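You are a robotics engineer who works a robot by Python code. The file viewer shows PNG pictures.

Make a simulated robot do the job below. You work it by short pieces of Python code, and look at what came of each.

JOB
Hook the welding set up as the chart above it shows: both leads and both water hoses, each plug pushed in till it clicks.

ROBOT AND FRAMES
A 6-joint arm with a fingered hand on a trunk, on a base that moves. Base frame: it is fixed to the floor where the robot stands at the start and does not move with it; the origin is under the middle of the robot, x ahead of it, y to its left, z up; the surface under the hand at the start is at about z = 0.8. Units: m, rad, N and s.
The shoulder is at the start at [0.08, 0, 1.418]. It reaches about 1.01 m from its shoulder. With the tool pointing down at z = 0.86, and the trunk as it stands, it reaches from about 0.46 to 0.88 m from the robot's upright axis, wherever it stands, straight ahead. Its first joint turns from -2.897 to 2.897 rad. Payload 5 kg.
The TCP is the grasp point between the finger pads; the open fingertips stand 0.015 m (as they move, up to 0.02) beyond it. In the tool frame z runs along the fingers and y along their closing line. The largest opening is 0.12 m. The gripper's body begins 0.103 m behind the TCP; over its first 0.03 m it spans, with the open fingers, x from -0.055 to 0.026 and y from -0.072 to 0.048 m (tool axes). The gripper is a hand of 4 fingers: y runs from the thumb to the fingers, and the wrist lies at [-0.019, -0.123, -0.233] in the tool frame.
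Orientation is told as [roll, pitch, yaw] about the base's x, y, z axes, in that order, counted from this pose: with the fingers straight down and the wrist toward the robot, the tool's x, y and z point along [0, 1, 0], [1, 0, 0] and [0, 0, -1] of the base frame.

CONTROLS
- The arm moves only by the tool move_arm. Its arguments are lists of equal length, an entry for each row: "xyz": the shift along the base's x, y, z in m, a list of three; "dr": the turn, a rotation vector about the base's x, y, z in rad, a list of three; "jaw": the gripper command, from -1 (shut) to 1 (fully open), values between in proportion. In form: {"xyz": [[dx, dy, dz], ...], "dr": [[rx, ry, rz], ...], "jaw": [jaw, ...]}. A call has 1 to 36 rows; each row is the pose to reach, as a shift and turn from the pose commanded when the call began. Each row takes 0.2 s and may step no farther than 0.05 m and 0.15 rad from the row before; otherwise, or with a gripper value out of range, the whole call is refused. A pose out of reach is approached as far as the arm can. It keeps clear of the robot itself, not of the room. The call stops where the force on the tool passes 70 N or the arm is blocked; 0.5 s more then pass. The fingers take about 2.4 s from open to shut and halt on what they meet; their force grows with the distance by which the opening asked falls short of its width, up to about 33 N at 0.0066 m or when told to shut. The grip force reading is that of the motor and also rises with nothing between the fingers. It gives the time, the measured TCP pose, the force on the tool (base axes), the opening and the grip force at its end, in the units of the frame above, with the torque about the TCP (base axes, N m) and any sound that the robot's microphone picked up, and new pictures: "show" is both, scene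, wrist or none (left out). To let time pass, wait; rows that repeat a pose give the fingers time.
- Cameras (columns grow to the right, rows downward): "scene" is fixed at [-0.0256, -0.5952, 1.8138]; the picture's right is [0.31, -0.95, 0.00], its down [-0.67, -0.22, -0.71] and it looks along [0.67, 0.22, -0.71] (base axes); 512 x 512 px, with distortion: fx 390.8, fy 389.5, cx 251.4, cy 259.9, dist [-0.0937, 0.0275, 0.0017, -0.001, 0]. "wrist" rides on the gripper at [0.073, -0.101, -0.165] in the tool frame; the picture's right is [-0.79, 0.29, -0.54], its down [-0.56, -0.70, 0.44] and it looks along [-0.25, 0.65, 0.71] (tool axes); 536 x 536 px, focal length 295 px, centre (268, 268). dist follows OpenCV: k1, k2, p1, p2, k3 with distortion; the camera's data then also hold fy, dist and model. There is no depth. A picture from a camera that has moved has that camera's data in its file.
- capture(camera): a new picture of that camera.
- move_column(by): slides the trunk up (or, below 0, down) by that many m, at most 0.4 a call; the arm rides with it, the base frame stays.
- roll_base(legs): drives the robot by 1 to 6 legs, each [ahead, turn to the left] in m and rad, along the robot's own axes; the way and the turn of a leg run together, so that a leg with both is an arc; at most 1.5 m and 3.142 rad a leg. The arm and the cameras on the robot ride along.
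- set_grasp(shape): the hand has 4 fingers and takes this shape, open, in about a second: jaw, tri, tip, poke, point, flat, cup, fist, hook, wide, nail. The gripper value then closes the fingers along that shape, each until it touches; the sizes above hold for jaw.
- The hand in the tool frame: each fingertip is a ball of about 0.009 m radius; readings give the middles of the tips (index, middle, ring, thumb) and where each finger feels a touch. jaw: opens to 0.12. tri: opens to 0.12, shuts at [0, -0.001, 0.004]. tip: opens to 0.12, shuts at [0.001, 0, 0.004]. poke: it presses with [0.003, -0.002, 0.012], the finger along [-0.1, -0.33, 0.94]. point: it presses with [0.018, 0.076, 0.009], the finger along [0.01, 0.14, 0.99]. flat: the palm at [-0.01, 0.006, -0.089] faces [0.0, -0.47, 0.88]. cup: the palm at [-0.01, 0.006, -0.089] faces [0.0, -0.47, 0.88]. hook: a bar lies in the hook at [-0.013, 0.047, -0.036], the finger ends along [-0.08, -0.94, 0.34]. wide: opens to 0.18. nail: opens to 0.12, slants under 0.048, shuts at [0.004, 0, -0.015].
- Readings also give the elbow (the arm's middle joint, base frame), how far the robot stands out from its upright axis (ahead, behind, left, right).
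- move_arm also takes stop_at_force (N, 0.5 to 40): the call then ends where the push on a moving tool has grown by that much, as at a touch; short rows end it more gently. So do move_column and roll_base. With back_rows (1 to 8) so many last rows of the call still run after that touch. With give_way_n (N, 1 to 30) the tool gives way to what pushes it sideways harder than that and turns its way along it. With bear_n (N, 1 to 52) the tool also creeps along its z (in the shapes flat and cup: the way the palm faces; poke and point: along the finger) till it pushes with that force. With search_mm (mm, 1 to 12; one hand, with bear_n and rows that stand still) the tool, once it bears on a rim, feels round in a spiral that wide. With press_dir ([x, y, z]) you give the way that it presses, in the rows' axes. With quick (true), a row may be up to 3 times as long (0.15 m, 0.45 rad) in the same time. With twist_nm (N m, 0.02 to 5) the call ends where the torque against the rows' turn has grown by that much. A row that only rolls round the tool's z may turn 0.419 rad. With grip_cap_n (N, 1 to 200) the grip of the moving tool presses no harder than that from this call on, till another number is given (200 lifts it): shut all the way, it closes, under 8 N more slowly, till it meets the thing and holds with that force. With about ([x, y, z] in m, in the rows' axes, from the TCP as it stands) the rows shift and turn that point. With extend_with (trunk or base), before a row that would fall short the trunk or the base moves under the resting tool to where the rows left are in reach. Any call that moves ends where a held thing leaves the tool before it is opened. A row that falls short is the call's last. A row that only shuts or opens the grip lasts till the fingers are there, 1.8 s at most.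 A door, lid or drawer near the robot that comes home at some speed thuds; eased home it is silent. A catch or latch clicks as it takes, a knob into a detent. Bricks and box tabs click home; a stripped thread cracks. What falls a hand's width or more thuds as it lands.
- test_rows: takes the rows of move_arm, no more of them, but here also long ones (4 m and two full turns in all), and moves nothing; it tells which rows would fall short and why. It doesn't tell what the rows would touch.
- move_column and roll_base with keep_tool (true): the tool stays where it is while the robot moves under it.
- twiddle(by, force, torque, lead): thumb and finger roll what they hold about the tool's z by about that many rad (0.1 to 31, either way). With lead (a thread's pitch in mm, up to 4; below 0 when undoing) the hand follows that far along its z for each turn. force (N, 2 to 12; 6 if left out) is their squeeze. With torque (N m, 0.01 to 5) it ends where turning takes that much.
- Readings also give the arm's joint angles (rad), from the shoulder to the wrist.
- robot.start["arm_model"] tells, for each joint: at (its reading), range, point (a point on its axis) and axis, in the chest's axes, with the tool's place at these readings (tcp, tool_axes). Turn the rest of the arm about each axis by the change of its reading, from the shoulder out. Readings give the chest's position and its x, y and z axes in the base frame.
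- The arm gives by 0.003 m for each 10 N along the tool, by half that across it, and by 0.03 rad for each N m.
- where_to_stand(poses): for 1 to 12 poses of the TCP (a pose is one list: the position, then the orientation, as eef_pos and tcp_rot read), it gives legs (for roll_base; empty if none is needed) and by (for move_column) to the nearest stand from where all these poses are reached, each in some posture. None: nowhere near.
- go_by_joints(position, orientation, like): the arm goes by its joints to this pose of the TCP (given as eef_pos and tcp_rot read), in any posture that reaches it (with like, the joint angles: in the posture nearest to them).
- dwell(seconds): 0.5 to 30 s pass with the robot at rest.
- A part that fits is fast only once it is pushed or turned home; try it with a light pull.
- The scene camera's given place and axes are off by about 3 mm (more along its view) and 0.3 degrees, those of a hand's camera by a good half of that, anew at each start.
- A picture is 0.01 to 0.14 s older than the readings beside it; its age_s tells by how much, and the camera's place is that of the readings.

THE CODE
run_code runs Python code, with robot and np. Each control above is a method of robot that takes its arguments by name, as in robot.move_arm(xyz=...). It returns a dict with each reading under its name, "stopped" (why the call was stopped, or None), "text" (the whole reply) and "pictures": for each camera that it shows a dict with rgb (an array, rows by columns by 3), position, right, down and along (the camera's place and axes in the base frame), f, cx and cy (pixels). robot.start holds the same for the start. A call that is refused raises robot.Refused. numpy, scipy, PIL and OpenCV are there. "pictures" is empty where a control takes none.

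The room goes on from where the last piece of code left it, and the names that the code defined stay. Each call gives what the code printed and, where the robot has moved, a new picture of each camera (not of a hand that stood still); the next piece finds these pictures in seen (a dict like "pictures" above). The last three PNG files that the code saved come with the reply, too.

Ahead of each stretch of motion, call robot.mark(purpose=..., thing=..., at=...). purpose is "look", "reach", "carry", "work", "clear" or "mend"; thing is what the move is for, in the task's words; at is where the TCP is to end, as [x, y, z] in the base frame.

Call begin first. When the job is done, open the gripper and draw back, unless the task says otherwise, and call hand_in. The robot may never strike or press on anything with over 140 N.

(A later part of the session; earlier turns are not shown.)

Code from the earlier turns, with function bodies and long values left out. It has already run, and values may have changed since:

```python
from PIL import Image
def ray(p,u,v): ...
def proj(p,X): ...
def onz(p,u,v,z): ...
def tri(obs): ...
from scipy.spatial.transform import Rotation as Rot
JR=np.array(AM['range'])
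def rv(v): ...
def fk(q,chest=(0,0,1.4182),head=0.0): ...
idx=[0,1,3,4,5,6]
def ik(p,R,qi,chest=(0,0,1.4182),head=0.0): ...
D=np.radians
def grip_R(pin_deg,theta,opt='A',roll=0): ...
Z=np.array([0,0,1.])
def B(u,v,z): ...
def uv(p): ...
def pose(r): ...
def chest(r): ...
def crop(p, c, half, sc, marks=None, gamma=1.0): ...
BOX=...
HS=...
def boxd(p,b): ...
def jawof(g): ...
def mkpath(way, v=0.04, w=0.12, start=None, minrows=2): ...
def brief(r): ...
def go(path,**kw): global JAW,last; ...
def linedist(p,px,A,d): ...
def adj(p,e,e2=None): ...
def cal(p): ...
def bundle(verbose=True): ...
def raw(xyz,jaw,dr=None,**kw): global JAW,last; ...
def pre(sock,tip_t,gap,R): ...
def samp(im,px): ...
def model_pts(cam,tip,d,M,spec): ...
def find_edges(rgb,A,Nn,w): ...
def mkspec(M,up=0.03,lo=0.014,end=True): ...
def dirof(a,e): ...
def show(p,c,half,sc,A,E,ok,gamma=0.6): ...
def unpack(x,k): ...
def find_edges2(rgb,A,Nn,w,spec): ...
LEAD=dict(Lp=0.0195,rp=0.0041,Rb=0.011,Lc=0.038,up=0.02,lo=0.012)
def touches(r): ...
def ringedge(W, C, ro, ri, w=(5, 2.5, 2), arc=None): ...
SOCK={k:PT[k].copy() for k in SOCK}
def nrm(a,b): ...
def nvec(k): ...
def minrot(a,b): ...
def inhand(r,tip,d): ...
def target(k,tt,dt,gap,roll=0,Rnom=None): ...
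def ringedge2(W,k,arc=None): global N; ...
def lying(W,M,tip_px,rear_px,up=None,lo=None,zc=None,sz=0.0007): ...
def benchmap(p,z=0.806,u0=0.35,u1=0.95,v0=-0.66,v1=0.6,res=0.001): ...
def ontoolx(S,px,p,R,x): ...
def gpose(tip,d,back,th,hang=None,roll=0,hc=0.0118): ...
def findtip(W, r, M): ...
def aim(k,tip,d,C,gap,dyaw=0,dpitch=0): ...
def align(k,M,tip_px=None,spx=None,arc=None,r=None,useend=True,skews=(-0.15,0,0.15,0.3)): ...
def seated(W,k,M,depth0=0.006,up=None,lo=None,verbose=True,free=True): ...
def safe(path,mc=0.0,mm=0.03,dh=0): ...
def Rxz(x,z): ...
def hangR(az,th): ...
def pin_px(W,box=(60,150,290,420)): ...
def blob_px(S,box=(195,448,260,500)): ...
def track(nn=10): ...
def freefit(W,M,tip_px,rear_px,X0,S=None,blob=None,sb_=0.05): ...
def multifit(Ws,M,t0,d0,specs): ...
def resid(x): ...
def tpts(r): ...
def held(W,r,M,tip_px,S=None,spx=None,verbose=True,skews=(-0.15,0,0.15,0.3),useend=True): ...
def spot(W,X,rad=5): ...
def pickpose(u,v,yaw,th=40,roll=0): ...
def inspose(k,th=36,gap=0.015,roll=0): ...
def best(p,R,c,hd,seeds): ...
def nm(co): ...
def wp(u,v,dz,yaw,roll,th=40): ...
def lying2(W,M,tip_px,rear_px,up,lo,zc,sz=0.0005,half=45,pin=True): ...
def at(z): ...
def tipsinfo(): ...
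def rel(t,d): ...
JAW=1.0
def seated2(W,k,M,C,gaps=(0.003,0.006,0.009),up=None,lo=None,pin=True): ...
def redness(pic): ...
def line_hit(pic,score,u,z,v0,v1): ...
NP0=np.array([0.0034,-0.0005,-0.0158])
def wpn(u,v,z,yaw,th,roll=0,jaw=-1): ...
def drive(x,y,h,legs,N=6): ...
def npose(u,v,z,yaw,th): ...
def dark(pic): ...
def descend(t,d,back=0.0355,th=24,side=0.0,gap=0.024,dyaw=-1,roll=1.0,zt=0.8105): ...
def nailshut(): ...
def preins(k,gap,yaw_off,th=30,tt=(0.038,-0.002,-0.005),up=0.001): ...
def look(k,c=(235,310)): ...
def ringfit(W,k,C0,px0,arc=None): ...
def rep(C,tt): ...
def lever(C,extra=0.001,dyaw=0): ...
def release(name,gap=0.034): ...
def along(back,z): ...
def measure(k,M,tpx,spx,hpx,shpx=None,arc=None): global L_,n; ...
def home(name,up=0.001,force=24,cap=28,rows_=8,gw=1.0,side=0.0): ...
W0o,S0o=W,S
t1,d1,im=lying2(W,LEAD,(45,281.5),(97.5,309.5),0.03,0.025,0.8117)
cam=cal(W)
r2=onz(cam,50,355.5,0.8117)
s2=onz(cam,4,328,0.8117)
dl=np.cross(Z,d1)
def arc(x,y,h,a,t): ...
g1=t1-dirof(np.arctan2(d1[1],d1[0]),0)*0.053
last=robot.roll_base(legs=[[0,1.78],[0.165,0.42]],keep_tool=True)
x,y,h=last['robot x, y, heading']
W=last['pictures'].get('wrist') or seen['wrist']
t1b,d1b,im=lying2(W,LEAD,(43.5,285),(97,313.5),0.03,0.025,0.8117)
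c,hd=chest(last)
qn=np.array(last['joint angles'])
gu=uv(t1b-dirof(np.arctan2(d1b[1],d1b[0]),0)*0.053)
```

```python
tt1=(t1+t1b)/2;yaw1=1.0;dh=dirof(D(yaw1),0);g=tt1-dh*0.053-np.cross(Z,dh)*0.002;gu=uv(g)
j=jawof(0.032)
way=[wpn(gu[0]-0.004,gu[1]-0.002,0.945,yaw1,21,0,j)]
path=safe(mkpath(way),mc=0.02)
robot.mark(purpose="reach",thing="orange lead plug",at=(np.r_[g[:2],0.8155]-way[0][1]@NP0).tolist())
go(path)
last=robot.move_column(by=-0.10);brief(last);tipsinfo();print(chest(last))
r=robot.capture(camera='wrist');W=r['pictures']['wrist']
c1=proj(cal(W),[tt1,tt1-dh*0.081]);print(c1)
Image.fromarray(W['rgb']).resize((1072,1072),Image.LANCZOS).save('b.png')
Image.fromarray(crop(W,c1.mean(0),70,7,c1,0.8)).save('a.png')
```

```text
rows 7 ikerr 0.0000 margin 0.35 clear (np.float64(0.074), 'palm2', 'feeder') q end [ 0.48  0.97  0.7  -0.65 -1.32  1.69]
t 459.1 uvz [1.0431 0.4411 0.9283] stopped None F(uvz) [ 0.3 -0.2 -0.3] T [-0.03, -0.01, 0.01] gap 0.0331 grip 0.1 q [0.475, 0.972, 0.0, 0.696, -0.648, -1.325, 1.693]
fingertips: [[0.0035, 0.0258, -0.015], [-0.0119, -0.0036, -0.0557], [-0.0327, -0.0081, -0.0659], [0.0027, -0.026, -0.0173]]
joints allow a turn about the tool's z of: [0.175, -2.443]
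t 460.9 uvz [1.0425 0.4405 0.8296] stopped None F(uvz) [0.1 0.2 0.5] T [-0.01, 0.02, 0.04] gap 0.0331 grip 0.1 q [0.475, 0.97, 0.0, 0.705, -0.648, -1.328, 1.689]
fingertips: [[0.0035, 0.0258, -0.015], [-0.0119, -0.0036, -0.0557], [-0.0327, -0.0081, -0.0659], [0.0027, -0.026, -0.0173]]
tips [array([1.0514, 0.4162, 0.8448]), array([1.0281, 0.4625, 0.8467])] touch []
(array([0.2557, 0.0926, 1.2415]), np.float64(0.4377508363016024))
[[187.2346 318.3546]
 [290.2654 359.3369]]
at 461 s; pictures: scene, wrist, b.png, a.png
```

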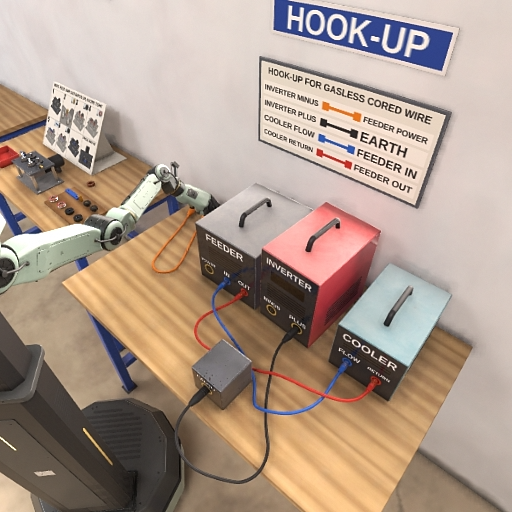

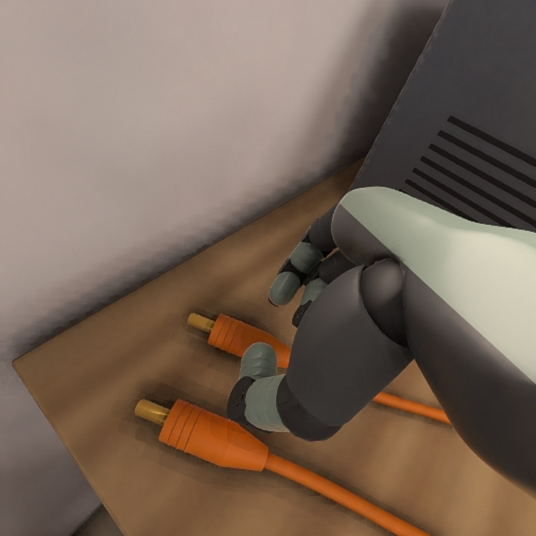

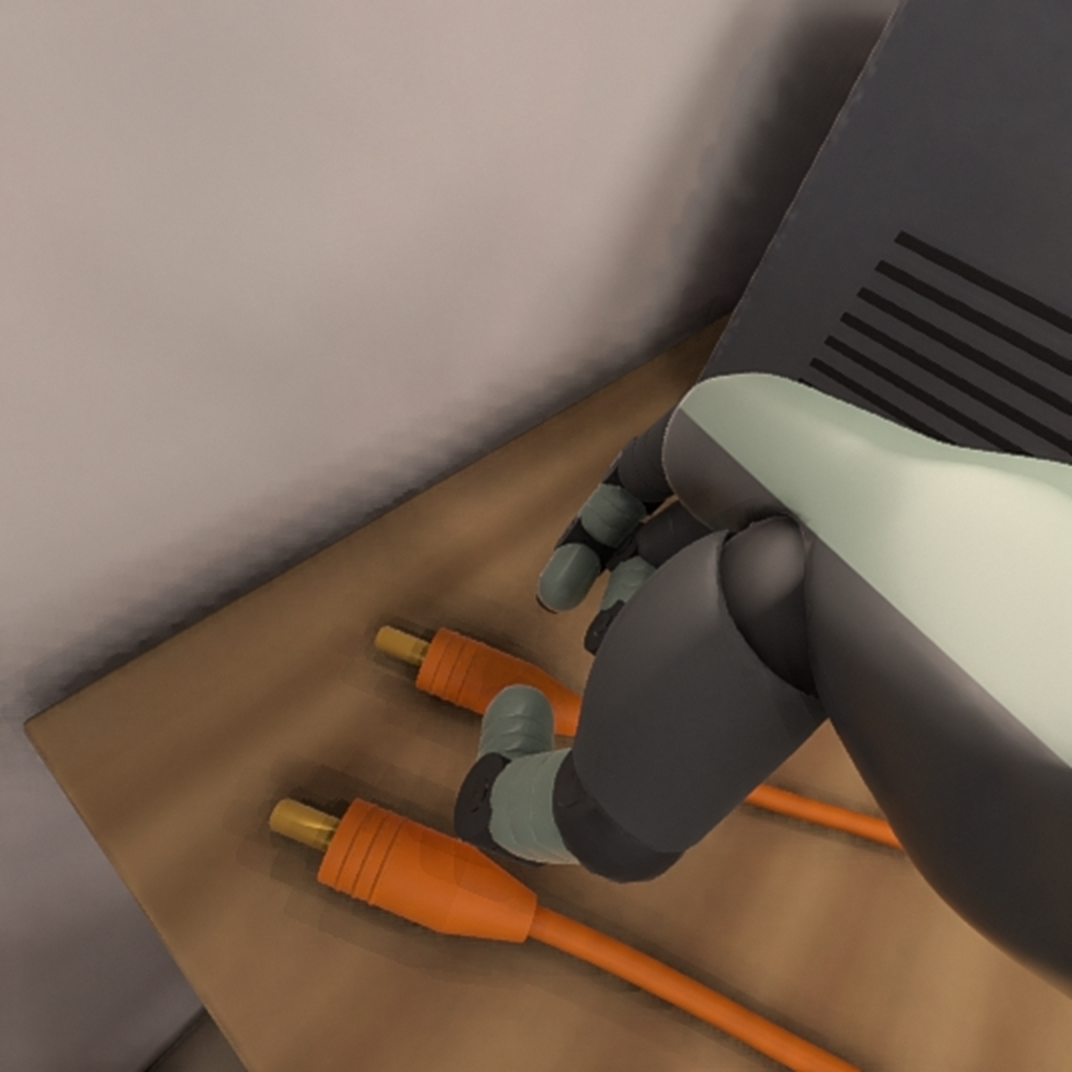

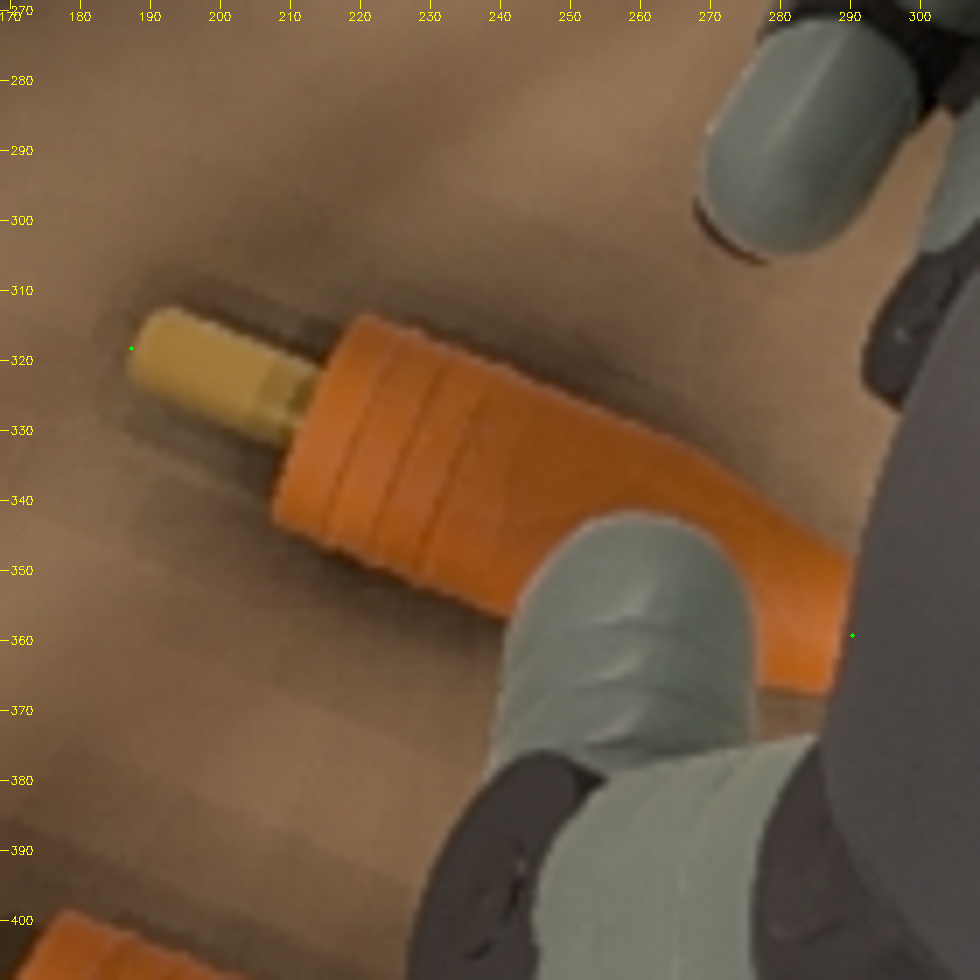

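```python
t1,d1,im=lying2(W,LEAD,(188,318.3),(290,359.3),0.034,0.018,0.8117,half=55);rel(t1,d1)
t2,d2,im2=lying2(W,LEAD,(137,406.5),(265,460),0.034,0.034,0.8117,half=55);rel(t2,d2)
_=lying2(W,LEAD,(188,318.3),(290,359.3),0.034,0.018,0.8117,sz=0.02);_=lying2(W,LEAD,(137,406.5),(265,460),0.034,0.034,0.8117,sz=0.02)
print('tri',[ (uv(a[0]),a[1]) for a in [tri([(cal(W),188,318.3),(cal(W0o),45,281.5)])]])
Image.fromarray(np.hstack([im,im2])).save('a.png')
cam=cal(W)
for px in [(221.5,313.5),(267,332.5),(180,399.5),(229,421),(221,466.5),(160,441),(265,460)]:
    X=onz(cam,*px,0.8117);print(px,'back1 %.4f back2 %.4f'%(-(X-t1)@d1,-(X-t2)@d2))
```

```text
tip uvz [1.0903 0.4661 0.8133] yaw 2.1 pitch 1.4 | rough yaw 0.8
back 0.0560 side -0.0277 up 0.0330
back 0.0566 side 0.0241 up 0.0349
back 0.0563 side -0.0018 up 0.0339
tip uvz [1.0635 0.5237 0.8137] yaw 0.7 pitch -0.1 | rough yaw 0.5
back 0.0559 side -0.0927 up 0.0310
back 0.0578 side -0.0409 up 0.0329
back 0.0568 side -0.0668 up 0.0320
tip uvz [1.089  0.4671 0.8164] yaw 0.9 pitch 0.1 | rough yaw 0.8
tip uvz [1.0631 0.5238 0.8151] yaw 0.6 pitch -0.9 | rough yaw 0.5
tri [(array([1.0901, 0.4661, 0.8128]), [0.0, 0.0])]
(221.5, 313.5) back1 0.0207 back2 0.0200
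(267, 332.5) back1 0.0581 back2 0.0574
(180, 399.5) back1 0.0198 back2 0.0207
(229, 421) back1 0.0524 back2 0.0535
(221, 466.5) back1 0.0564 back2 0.0580
(160, 441) back1 0.0194 back2 0.0210
(265, 460) back1 0.0795 back2 0.0808
at 461 s; pictures: a.png
```

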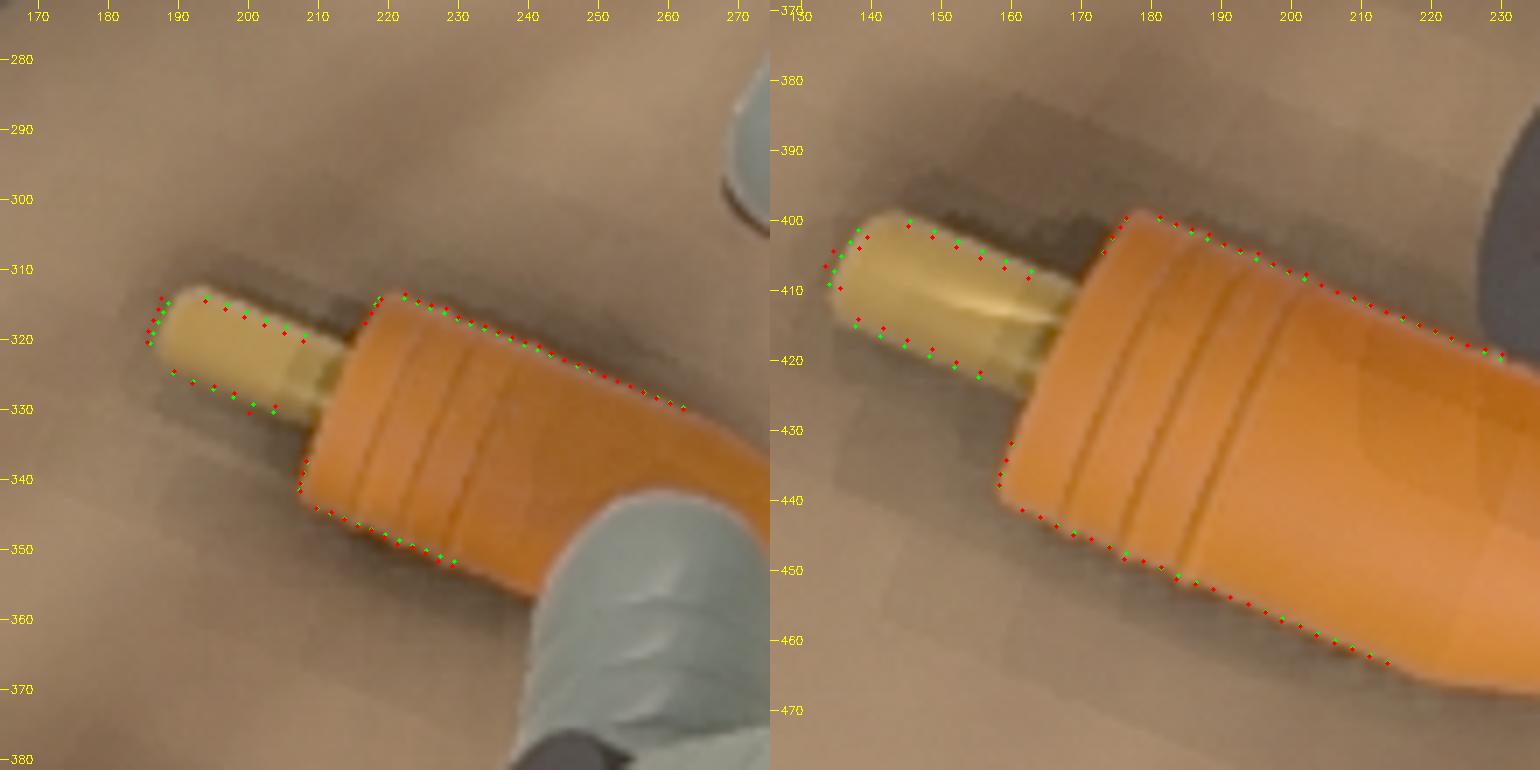

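```python
t1=B(1.0901,0.4661,0.8126);d1=dirof(D(1.0),0)
def descendL(t,d,back=0.054,th=21,side=-0.003,gap=0.032,dyaw=-0.5,roll=1.0,zt=0.816):
    yaw=np.degrees(np.arctan2(d[1],d[0]));dh=dirof(D(yaw),0);g=t-dh*back+np.cross(Z,dh)*side
    Rg=grip_R(yaw+dyaw,th,'A',roll);p0,Q0=pose(last);g[2]=zt;d_=g-Rg@NP0-p0;h_=np.r_[d_[:2],0];w_=Rot.from_matrix(Rg@Q0.T).as_rotvec()
    zz=[d_[2]*0.3,d_[2]*0.6,d_[2]+0.005,d_[2]+0.002,d_[2]];fr=[0.7]+[1]*4
    raw([h_*a+Z*b for a,b in zip(fr,zz)],JAW if abs(JAW-jawof(gap))<1e-6 else jawof(gap),dr=[w_*a for a in fr],stop_at_force=3.0,show='wrist');tipsinfo()
    W=last['pictures']['wrist'];c1=proj(cal(W),[t,t-d*0.081]);t,d,im=lying2(W,LEAD,c1[0],c1[1],0.03,0.016,t[2],half=55);rel(t,d);Image.fromarray(im).save('a.png');return t,d
t1n,d1n=descendL(t1,d1)
Image.fromarray(crop(last['pictures']['wrist'],(240,360),120,4,None,0.8)).save('b.png')
```

```text
t 462.7 uvz [1.0452 0.4426 0.8062] stopped stopped in row 4: the force on the tool changed by as much as was asked; the commanded pose now lies on the row's line, as far along as the tool got F(uvz) [-0.5  0.2 -0.4] T [0.01, -0.01, -0.03] gap 0.033 grip 0.0 q [0.478, 1.009, 0.0, 0.564, -0.649, -1.255, 1.754]
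fingertips: [[0.0035, 0.0258, -0.015], [-0.0119, -0.0036, -0.0557], [-0.0327, -0.0081, -0.0659], [0.0027, -0.026, -0.0173]]
joints allow a turn about the tool's z of: [0.0, -2.269]
stopped in row 4: the force on the tool changed by as much as was asked; the commanded pose now lies on the row's line, as far along as the tool got
tips [array([1.0542, 0.4181, 0.8211]), array([1.0314, 0.4646, 0.8238])] touch []
tip uvz [1.0898 0.4668 0.8133] yaw 1.3 pitch 0.5 | rough yaw 1.0
back 0.0530 side -0.0288 up 0.0082
back 0.0537 side 0.0229 up 0.0109
back 0.0534 side -0.0030 up 0.0096
at 463 s; pictures: scene, wrist, a.png, b.png
```

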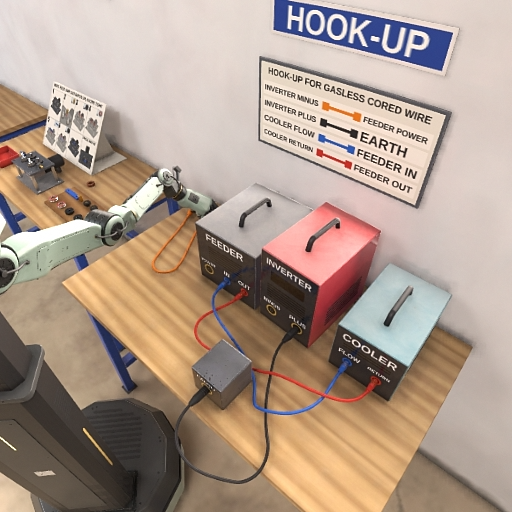

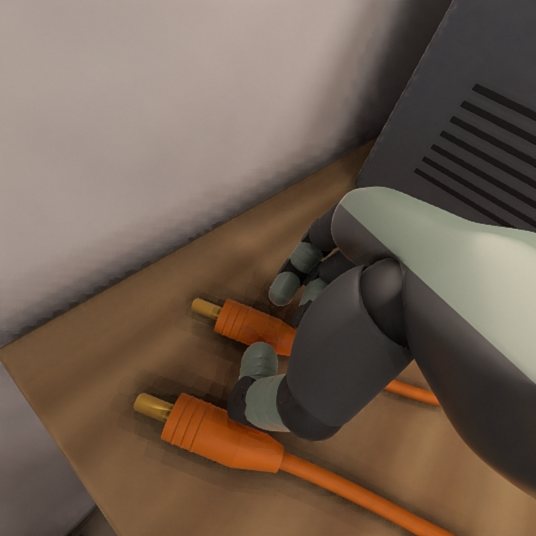

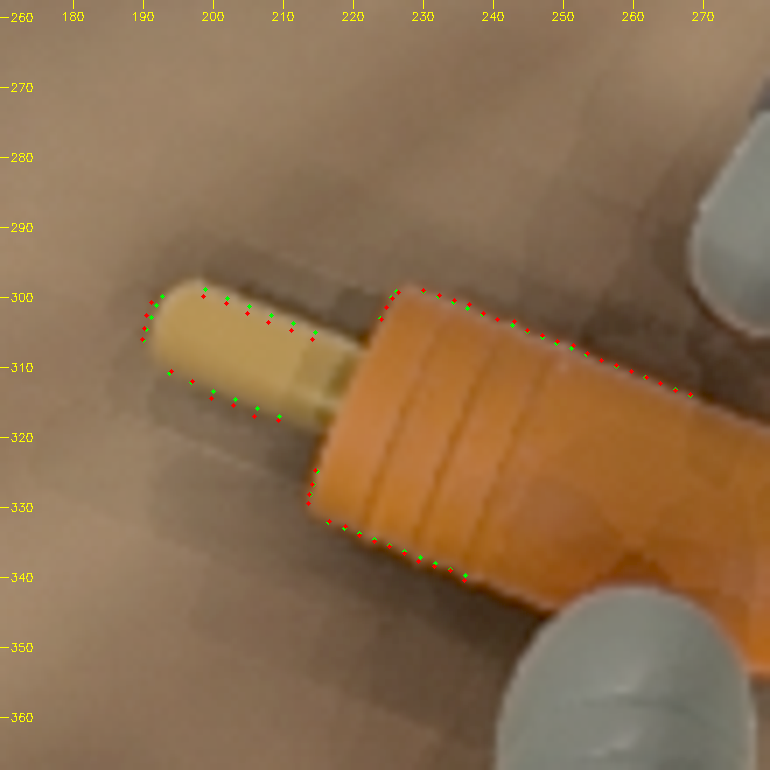

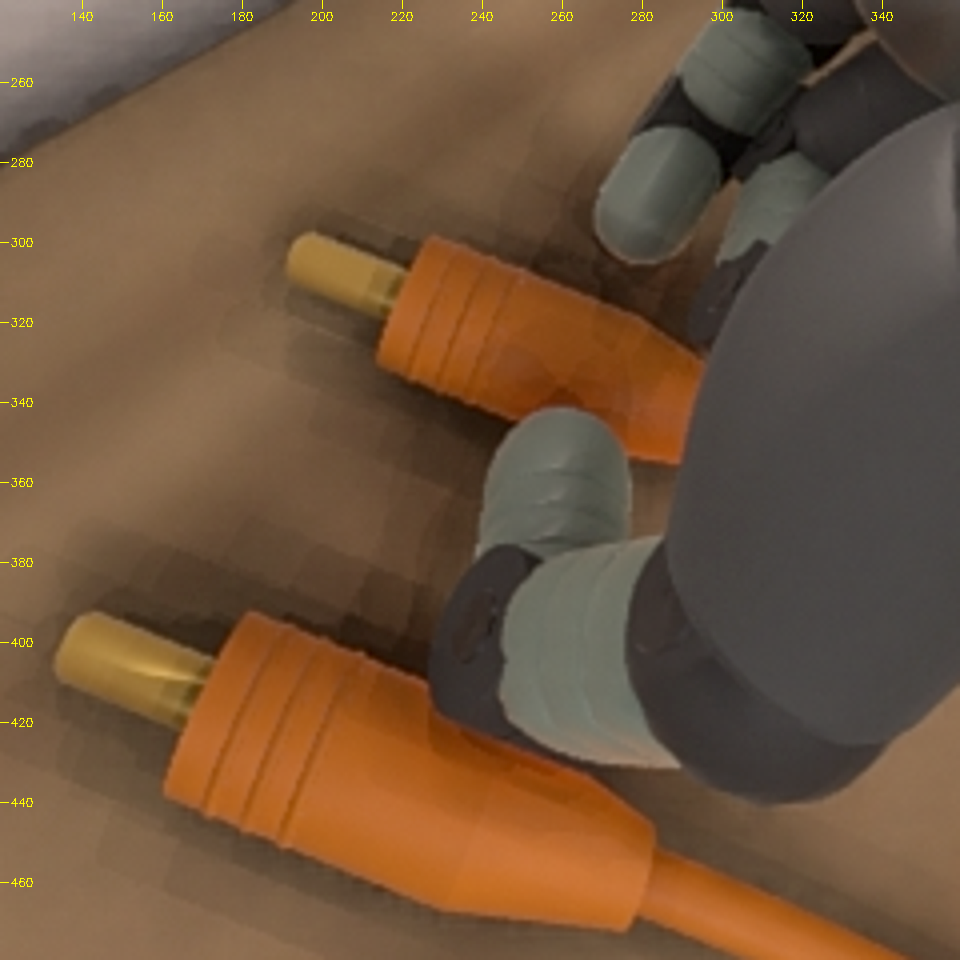

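```python
W=last['pictures']['wrist'];cam=cal(W)
t2n,d2n,im2=lying2(W,LEAD,(135,401.5),(280,459),0.025,0.034,0.8126,half=70);rel(t2n,d2n);Image.fromarray(im2).save('a.png')
print('moved2',uv(t2n-t2),'moved1',uv(t1n-t1))
p,R=pose(last)
for xx in (0.008,0.011,0.014):
    o,rr=ray(cam,238,397);oT=R.T@(o-p);rT=R.T@rr;s=(xx-oT[0])/rT[0];print(xx,(oT+s*rT).round(4))
print(last['text'])
```

```text
tip uvz [1.0635 0.5247 0.8139] yaw 0.7 pitch 1.1 | rough yaw 0.9
back 0.0529 side -0.0930 up 0.0083
back 0.0541 side -0.0412 up 0.0110
back 0.0535 side -0.0671 up 0.0096
moved2 [-0.      0.001   0.0001] moved1 [-0.0003  0.0007  0.0007]
0.008 [ 0.008  -0.0505 -0.0156]
0.011 [ 0.011  -0.0529 -0.0226]
0.014 [ 0.014  -0.0552 -0.0296]
time: 462.7
eef_pos: [1.1349, -0.0208, 0.8062]
tcp_rot: [0.361, 0.016, -1.564]
force: [-0.4, 0.4, -0.4]
torque: [0.01, -0.01, -0.03]
finger_gap: 0.033
grasp_force: 0.0
shape: nail
fingertips: [[0.0035, 0.0258, -0.015], [-0.0119, -0.0036, -0.0557], [-0.0327, -0.0081, -0.0659], [0.0027, -0.026, -0.0173]]
joint angles: [0.478, 1.009, 0.0, 0.564, -0.649, -1.255, 1.754]
elbow: [0.6892, 0.1109, 1.0569]
joints allow a turn about the tool's z of: [0.0, -2.269]
trunk travel left (down, up): [-0.52, 0.32]
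robot x, y, heading: [0.2613, 0.0948, 0.438]
stands out: [0.819, 0.296, 0.338, 0.544]
chest position: [0.2557, 0.0925, 1.2414]
chest axes: [[0.9057, 0.4239, 0.0001], [-0.4239, 0.9057, 0.0001], [-0.0001, -0.0001, 1.0]]
stopped in row 4: the force on the tool changed by as much as was asked; the commanded pose now lies on the row's line, as far along as the tool got
at 463 s; pictures: a.png
```

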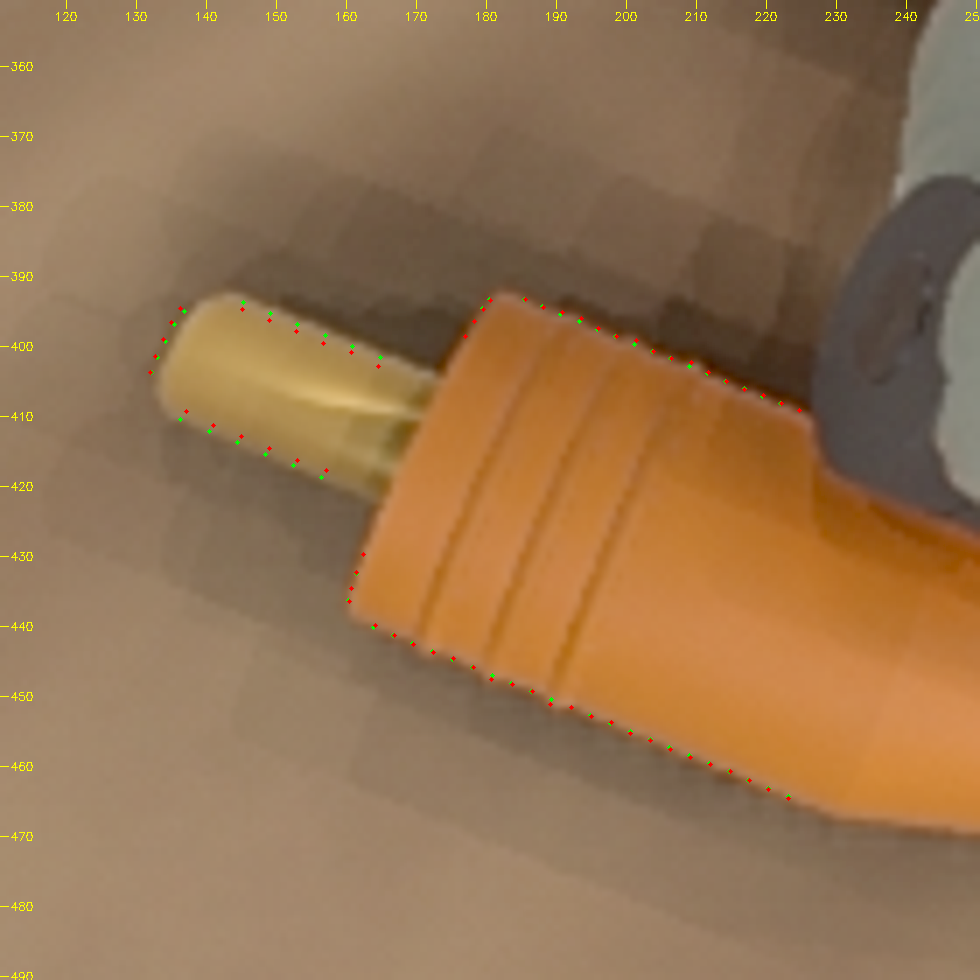

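```python
Lf=np.cross(Z,d1);s_=-Lf*0.0035-d1*0.0005;w_=d1*D(1.0)
raw([s_*0.7,s_-Z*0.001,s_-Z*0.004,s_-Z*0.0062],jawof(0.0265),dr=[w_*0.7,w_,w_,w_],stop_at_force=4.0,show='wrist');tipsinfo()
W=last['pictures']['wrist'];c1=proj(cal(W),[t1n-Lf*0.003,t1n-Lf*0.003-d1n*0.081]);print(c1)
Image.fromarray(crop(W,(240,360),120,4,c1,0.8)).save('b.png')
Image.fromarray(crop(W,(235,320),55,8,c1,0.8)).save('a.png')
```

```text
t 464.0 uvz [1.0459 0.4383 0.7999] stopped None F(uvz) [ 0.3 -0.1 -0.1] T [0.0, -0.02, 0.04] gap 0.027 grip 0.0 q [0.487, 1.005, 0.0, 0.56, -0.634, -1.243, 1.751]
fingertips: [[0.0042, 0.0232, -0.0158], [-0.0109, -0.0044, -0.055], [-0.033, -0.0081, -0.0659], [0.0029, -0.0232, -0.0167]]
joints allow a turn about the tool's z of: [0.0, -2.269]
tips [array([1.0541, 0.416 , 0.8154]), array([1.0335, 0.4576, 0.8173])] touch []
[[190.651  297.2834]
 [308.3482 343.2125]]
at 464 s; pictures: scene, wrist, b.png, a.png
```

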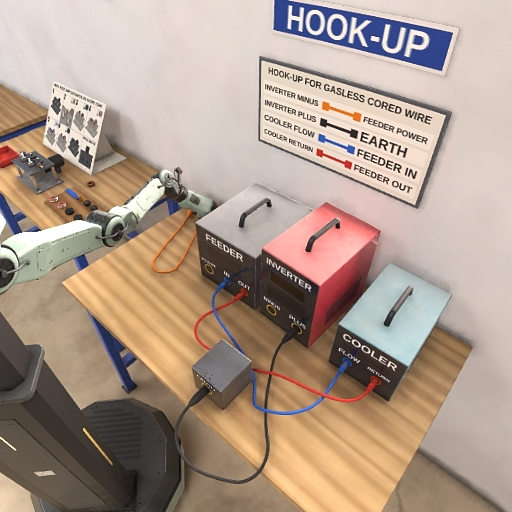

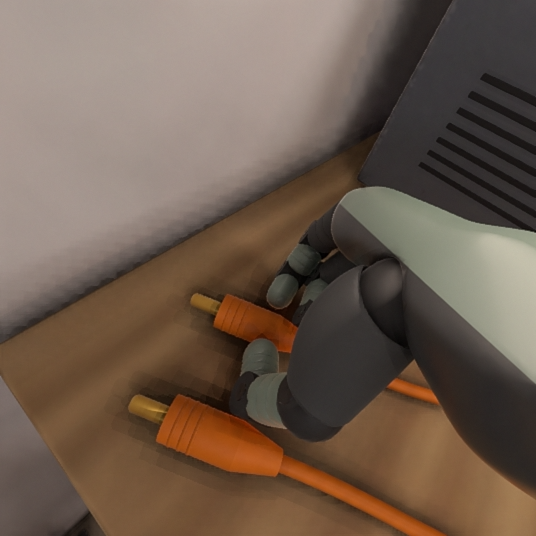

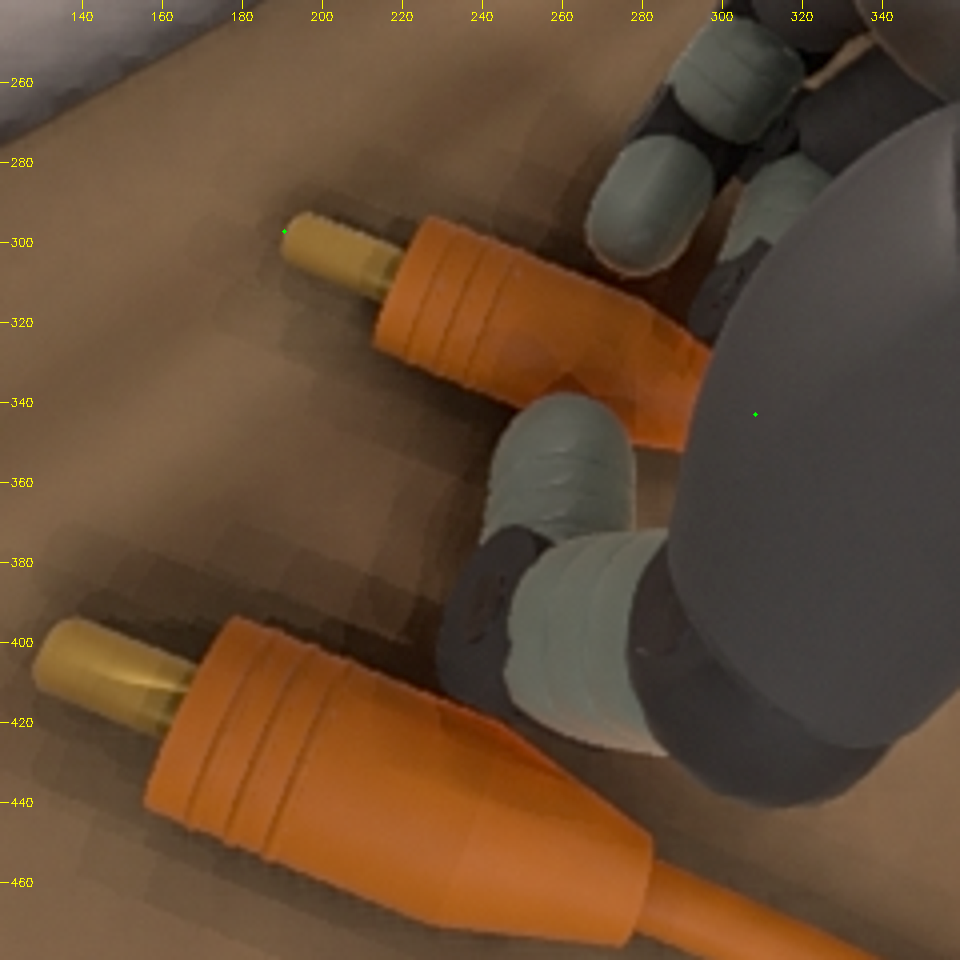

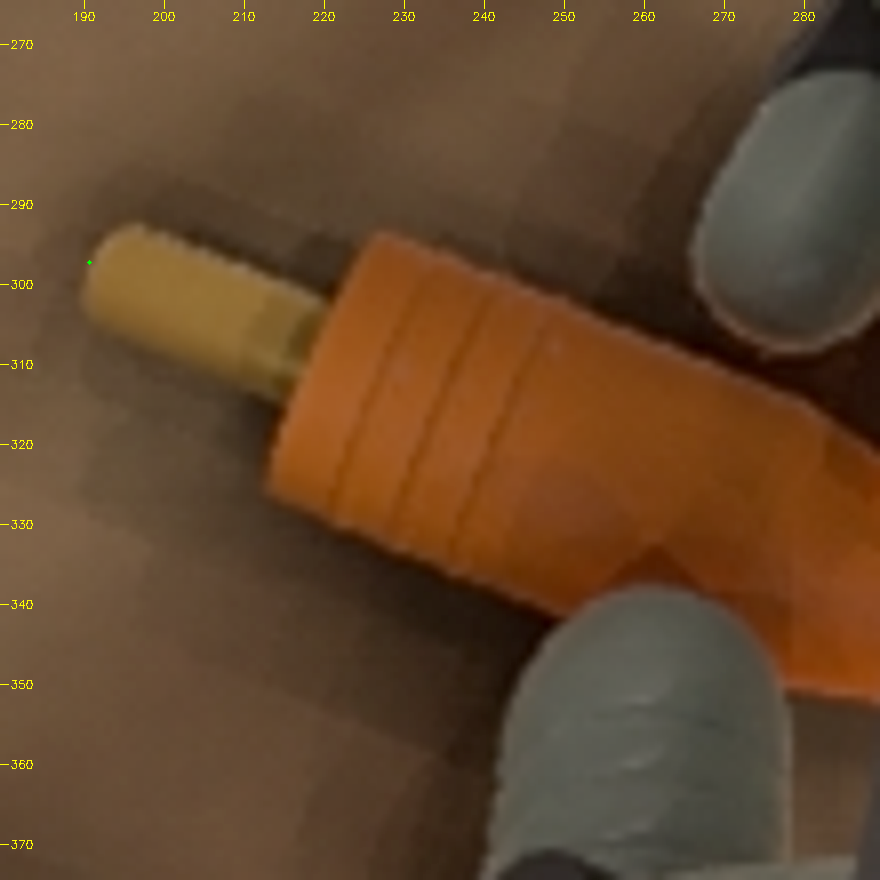

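```python
raw([[0,0,0]],-1,grip_cap_n=9,show='wrist');tipsinfo()
W=last['pictures']['wrist'];Image.fromarray(crop(W,(240,325),60,8,None,0.8)).save('a.png')
ft=np.array(last['fingertips']);tp=tpts(last)
if len(tp)==2: print('offsets',tp[0]-ft[0],tp[1]-ft[3])
```

```text
t 465.3 uvz [1.0461 0.4383 0.7997] stopped None F(uvz) [-0.2  0.2 -0.3] T [0.02, 0.02, 0.01] gap 0.0179 grip 9.3 q [0.487, 1.005, 0.0, 0.559, -0.634, -1.243, 1.752]
mean force: [-0.05, 0.05, 0.1]
fingertips: [[0.0054, 0.0157, -0.0161], [-0.0106, -0.005, -0.0616], [-0.0338, -0.0082, -0.0722], [0.0031, -0.0203, -0.0168]]
touch: [[0.0013, 0.009, -0.0112], -, -, [0.0025, -0.0114, -0.0131]]
joints allow a turn about the tool's z of: [0.0, -2.269]
tips [array([1.0522, 0.4232, 0.8162]), array([1.0351, 0.455 , 0.8171])] touch [array([1.0474, 0.4286, 0.8103]), array([1.0394, 0.4473, 0.8132])]
offsets [-0.0041 -0.0067  0.0049] [-0.0006  0.0089  0.0037]
at 465 s; pictures: scene, wrist, a.png
```

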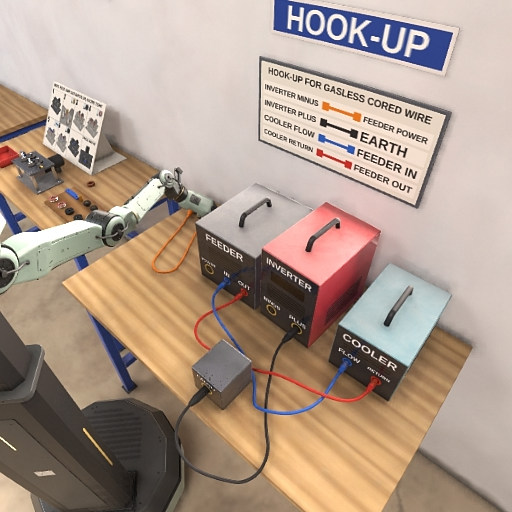

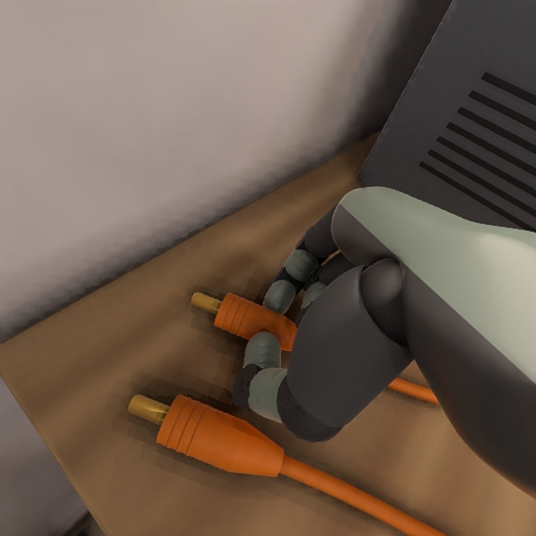

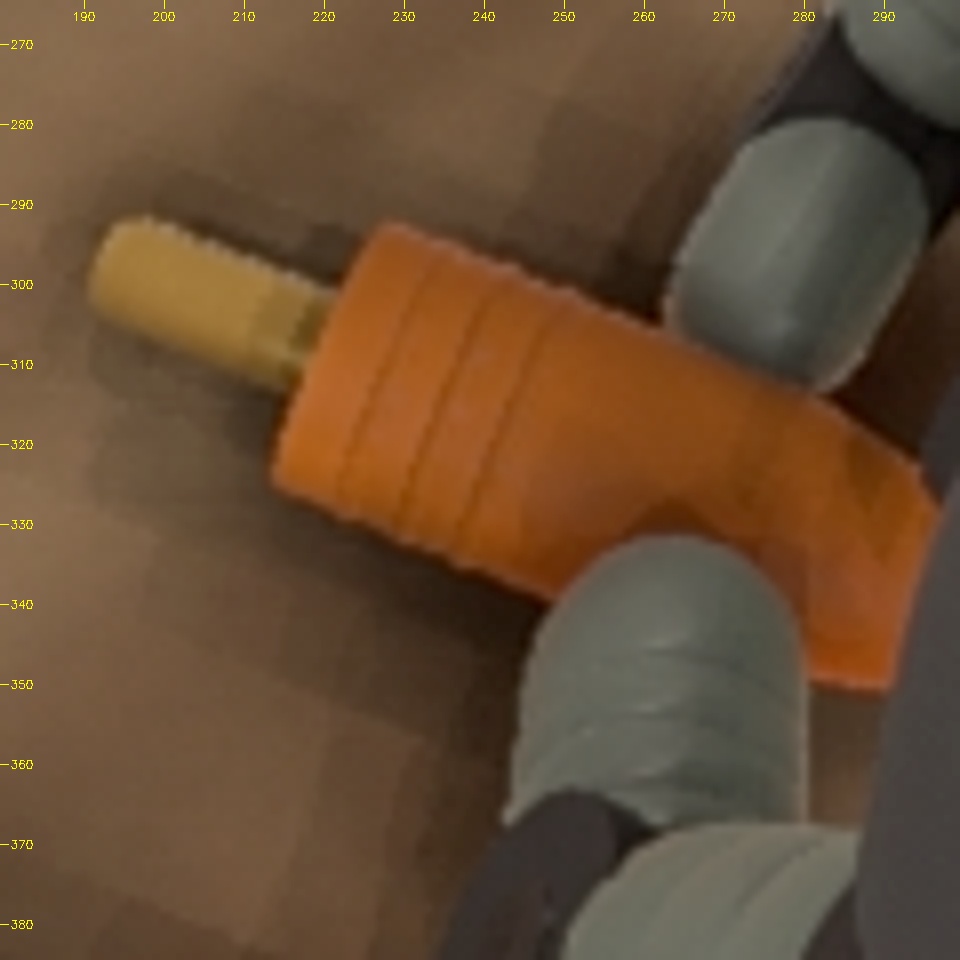

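```python
robot.mark(purpose="carry",thing="orange lead plug to INVERTER MINUS",at=(SOCK['minus']-nvec('minus')*0.035-Z*0.015).tolist())
s_=-Lf*0.003-d1*0.004
raw([Z*0.0,Z*0.005,Z*0.012+s_*0.4,Z*0.02+s_],-1,grip_cap_n=15,show='wrist');tipsinfo()
W=last['pictures']['wrist'];Image.fromarray(crop(W,(240,325),60,8,None,0.8)).save('a.png')
ft=np.array(last['fingertips']);tp=tpts(last)
if len(tp)==2: print('offsets',tp[0]-ft[0],tp[1]-ft[3])
```

```text
t 466.6 uvz [1.0429 0.4341 0.8207] stopped None F(uvz) [-0.3 -0.  -0.6] T [0.02, 0.0, -0.01] gap 0.015 grip 15.4 q [0.492, 0.972, 0.0, 0.689, -0.614, -1.316, 1.689]
fingertips: [[0.0041, 0.017, -0.0143], [-0.0113, -0.002, -0.069], [-0.0337, -0.0049, -0.0777], [0.0028, -0.0183, -0.0176]]
touch: [[0.0008, 0.0089, -0.0102], -, -, [0.0017, -0.0113, -0.0122]]
joints allow a turn about the tool's z of: [0.175, -2.443]
tips [array([1.049 , 0.4177, 0.8349]), array([1.0322, 0.4487, 0.8388])] touch [array([1.0441, 0.4245, 0.8302]), array([1.0359, 0.4429, 0.8331])]
offsets [-0.0033 -0.0081  0.0041] [-0.0011  0.007   0.0054]
at 467 s; pictures: scene, wrist, a.png
```

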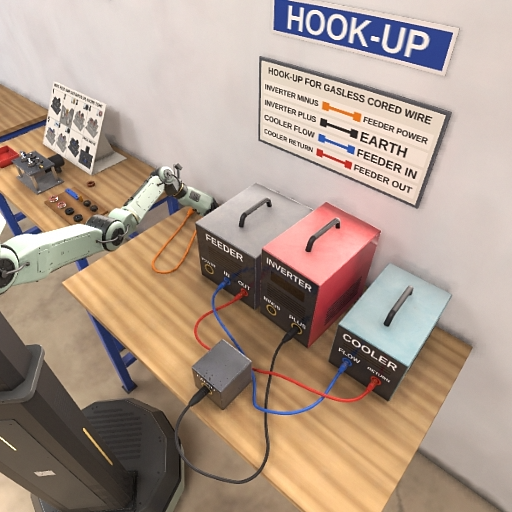

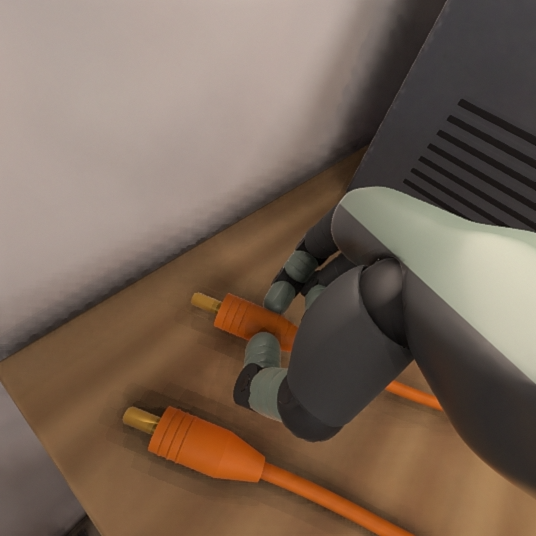

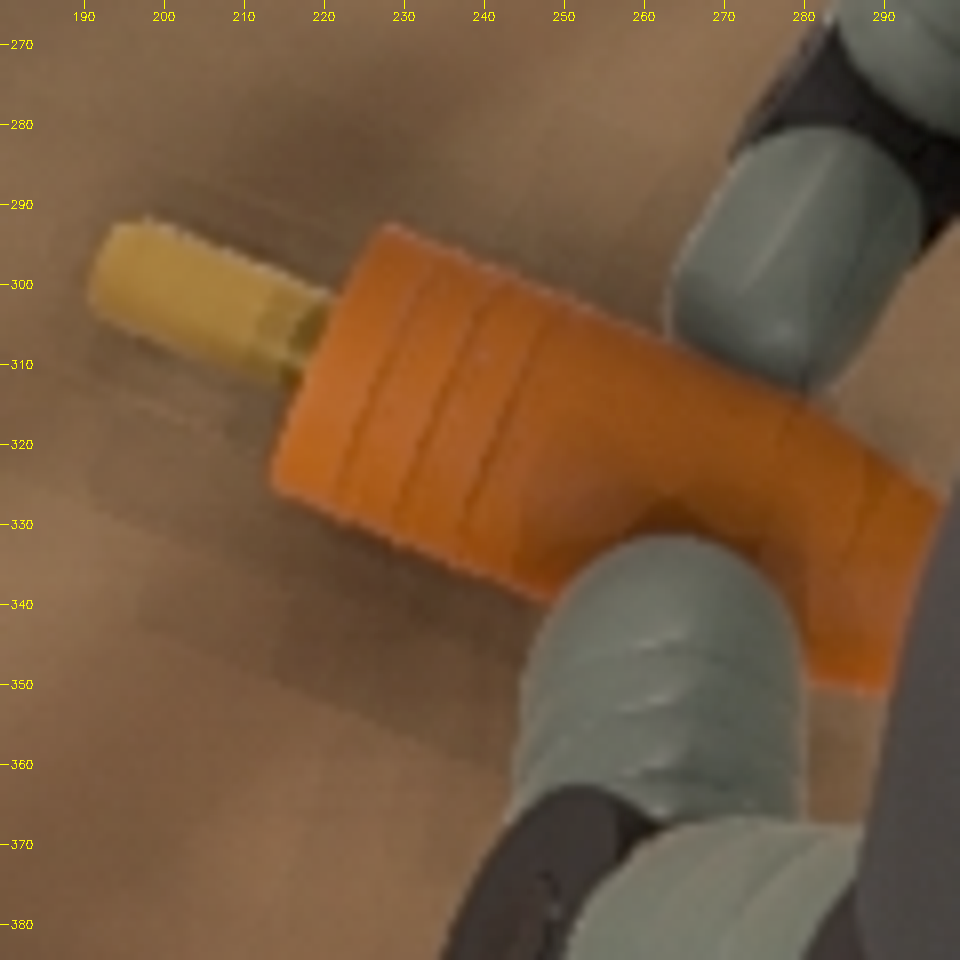

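```python
last=robot.move_column(by=0.06);brief(last)
assert len(tpts(last))==2
way=[wpn(0.93,0.375,0.893,-3,21),wpn(0.82,0.315,0.89,-14,21)]
path=safe(mkpath(way,v=0.022),mc=0.02)
go(path,show='both');tipsinfo()
S=last['pictures']['scene'];W=last['pictures']['wrist']
Image.fromarray(crop(S,(200,260),90,5)).save('a.png');Image.fromarray(crop(W,(240,325),60,8,None,0.8)).save('b.png')
```

```text
t 467.9 uvz [1.0426 0.4356 0.8798] stopped None F(uvz) [ 0.5  0.4 -1.4] T [0.01, 0.0, 0.01] gap 0.015 grip 15.0 q [0.492, 0.97, 0.0, 0.686, -0.616, -1.312, 1.691]
fingertips: [[0.0041, 0.017, -0.0143], [-0.0113, -0.002, -0.069], [-0.0337, -0.0049, -0.0777], [0.0028, -0.0183, -0.0176]]
touch: [[0.0011, 0.009, -0.0093], -, -, [0.002, -0.0119, -0.0113]]
rows 13 ikerr 0.0000 margin 0.17 clear (np.float64(0.041), 'idx', 'feeder') q end [ 0.5   0.35  1.79 -0.73 -1.83  1.57]
t 471.0 uvz [0.8225 0.3147 0.8745] stopped None F(uvz) [ 0.2 -0.5 -0.1] T [-0.05, 0.02, -0.01] gap 0.0146 grip 15.4 q [0.499, 0.353, 0.0, 1.794, -0.731, -1.836, 1.566]
fingertips: [[0.0041, 0.017, -0.0143], [-0.0113, -0.002, -0.069], [-0.0337, -0.0049, -0.0777], [0.003, -0.0194, -0.0172]]
touch: [[0.0007, 0.0092, -0.0088], -, -, [0.003, -0.0125, -0.0115]]
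joints allow a turn about the tool's z of: [0.175, -3.316]
tips [array([0.8242, 0.2977, 0.8893]), array([0.8159, 0.3332, 0.8916])] touch [array([0.8216, 0.3052, 0.883 ]), array([0.8191, 0.3268, 0.8863])]
at 471 s; pictures: scene, wrist, a.png, b.png
```

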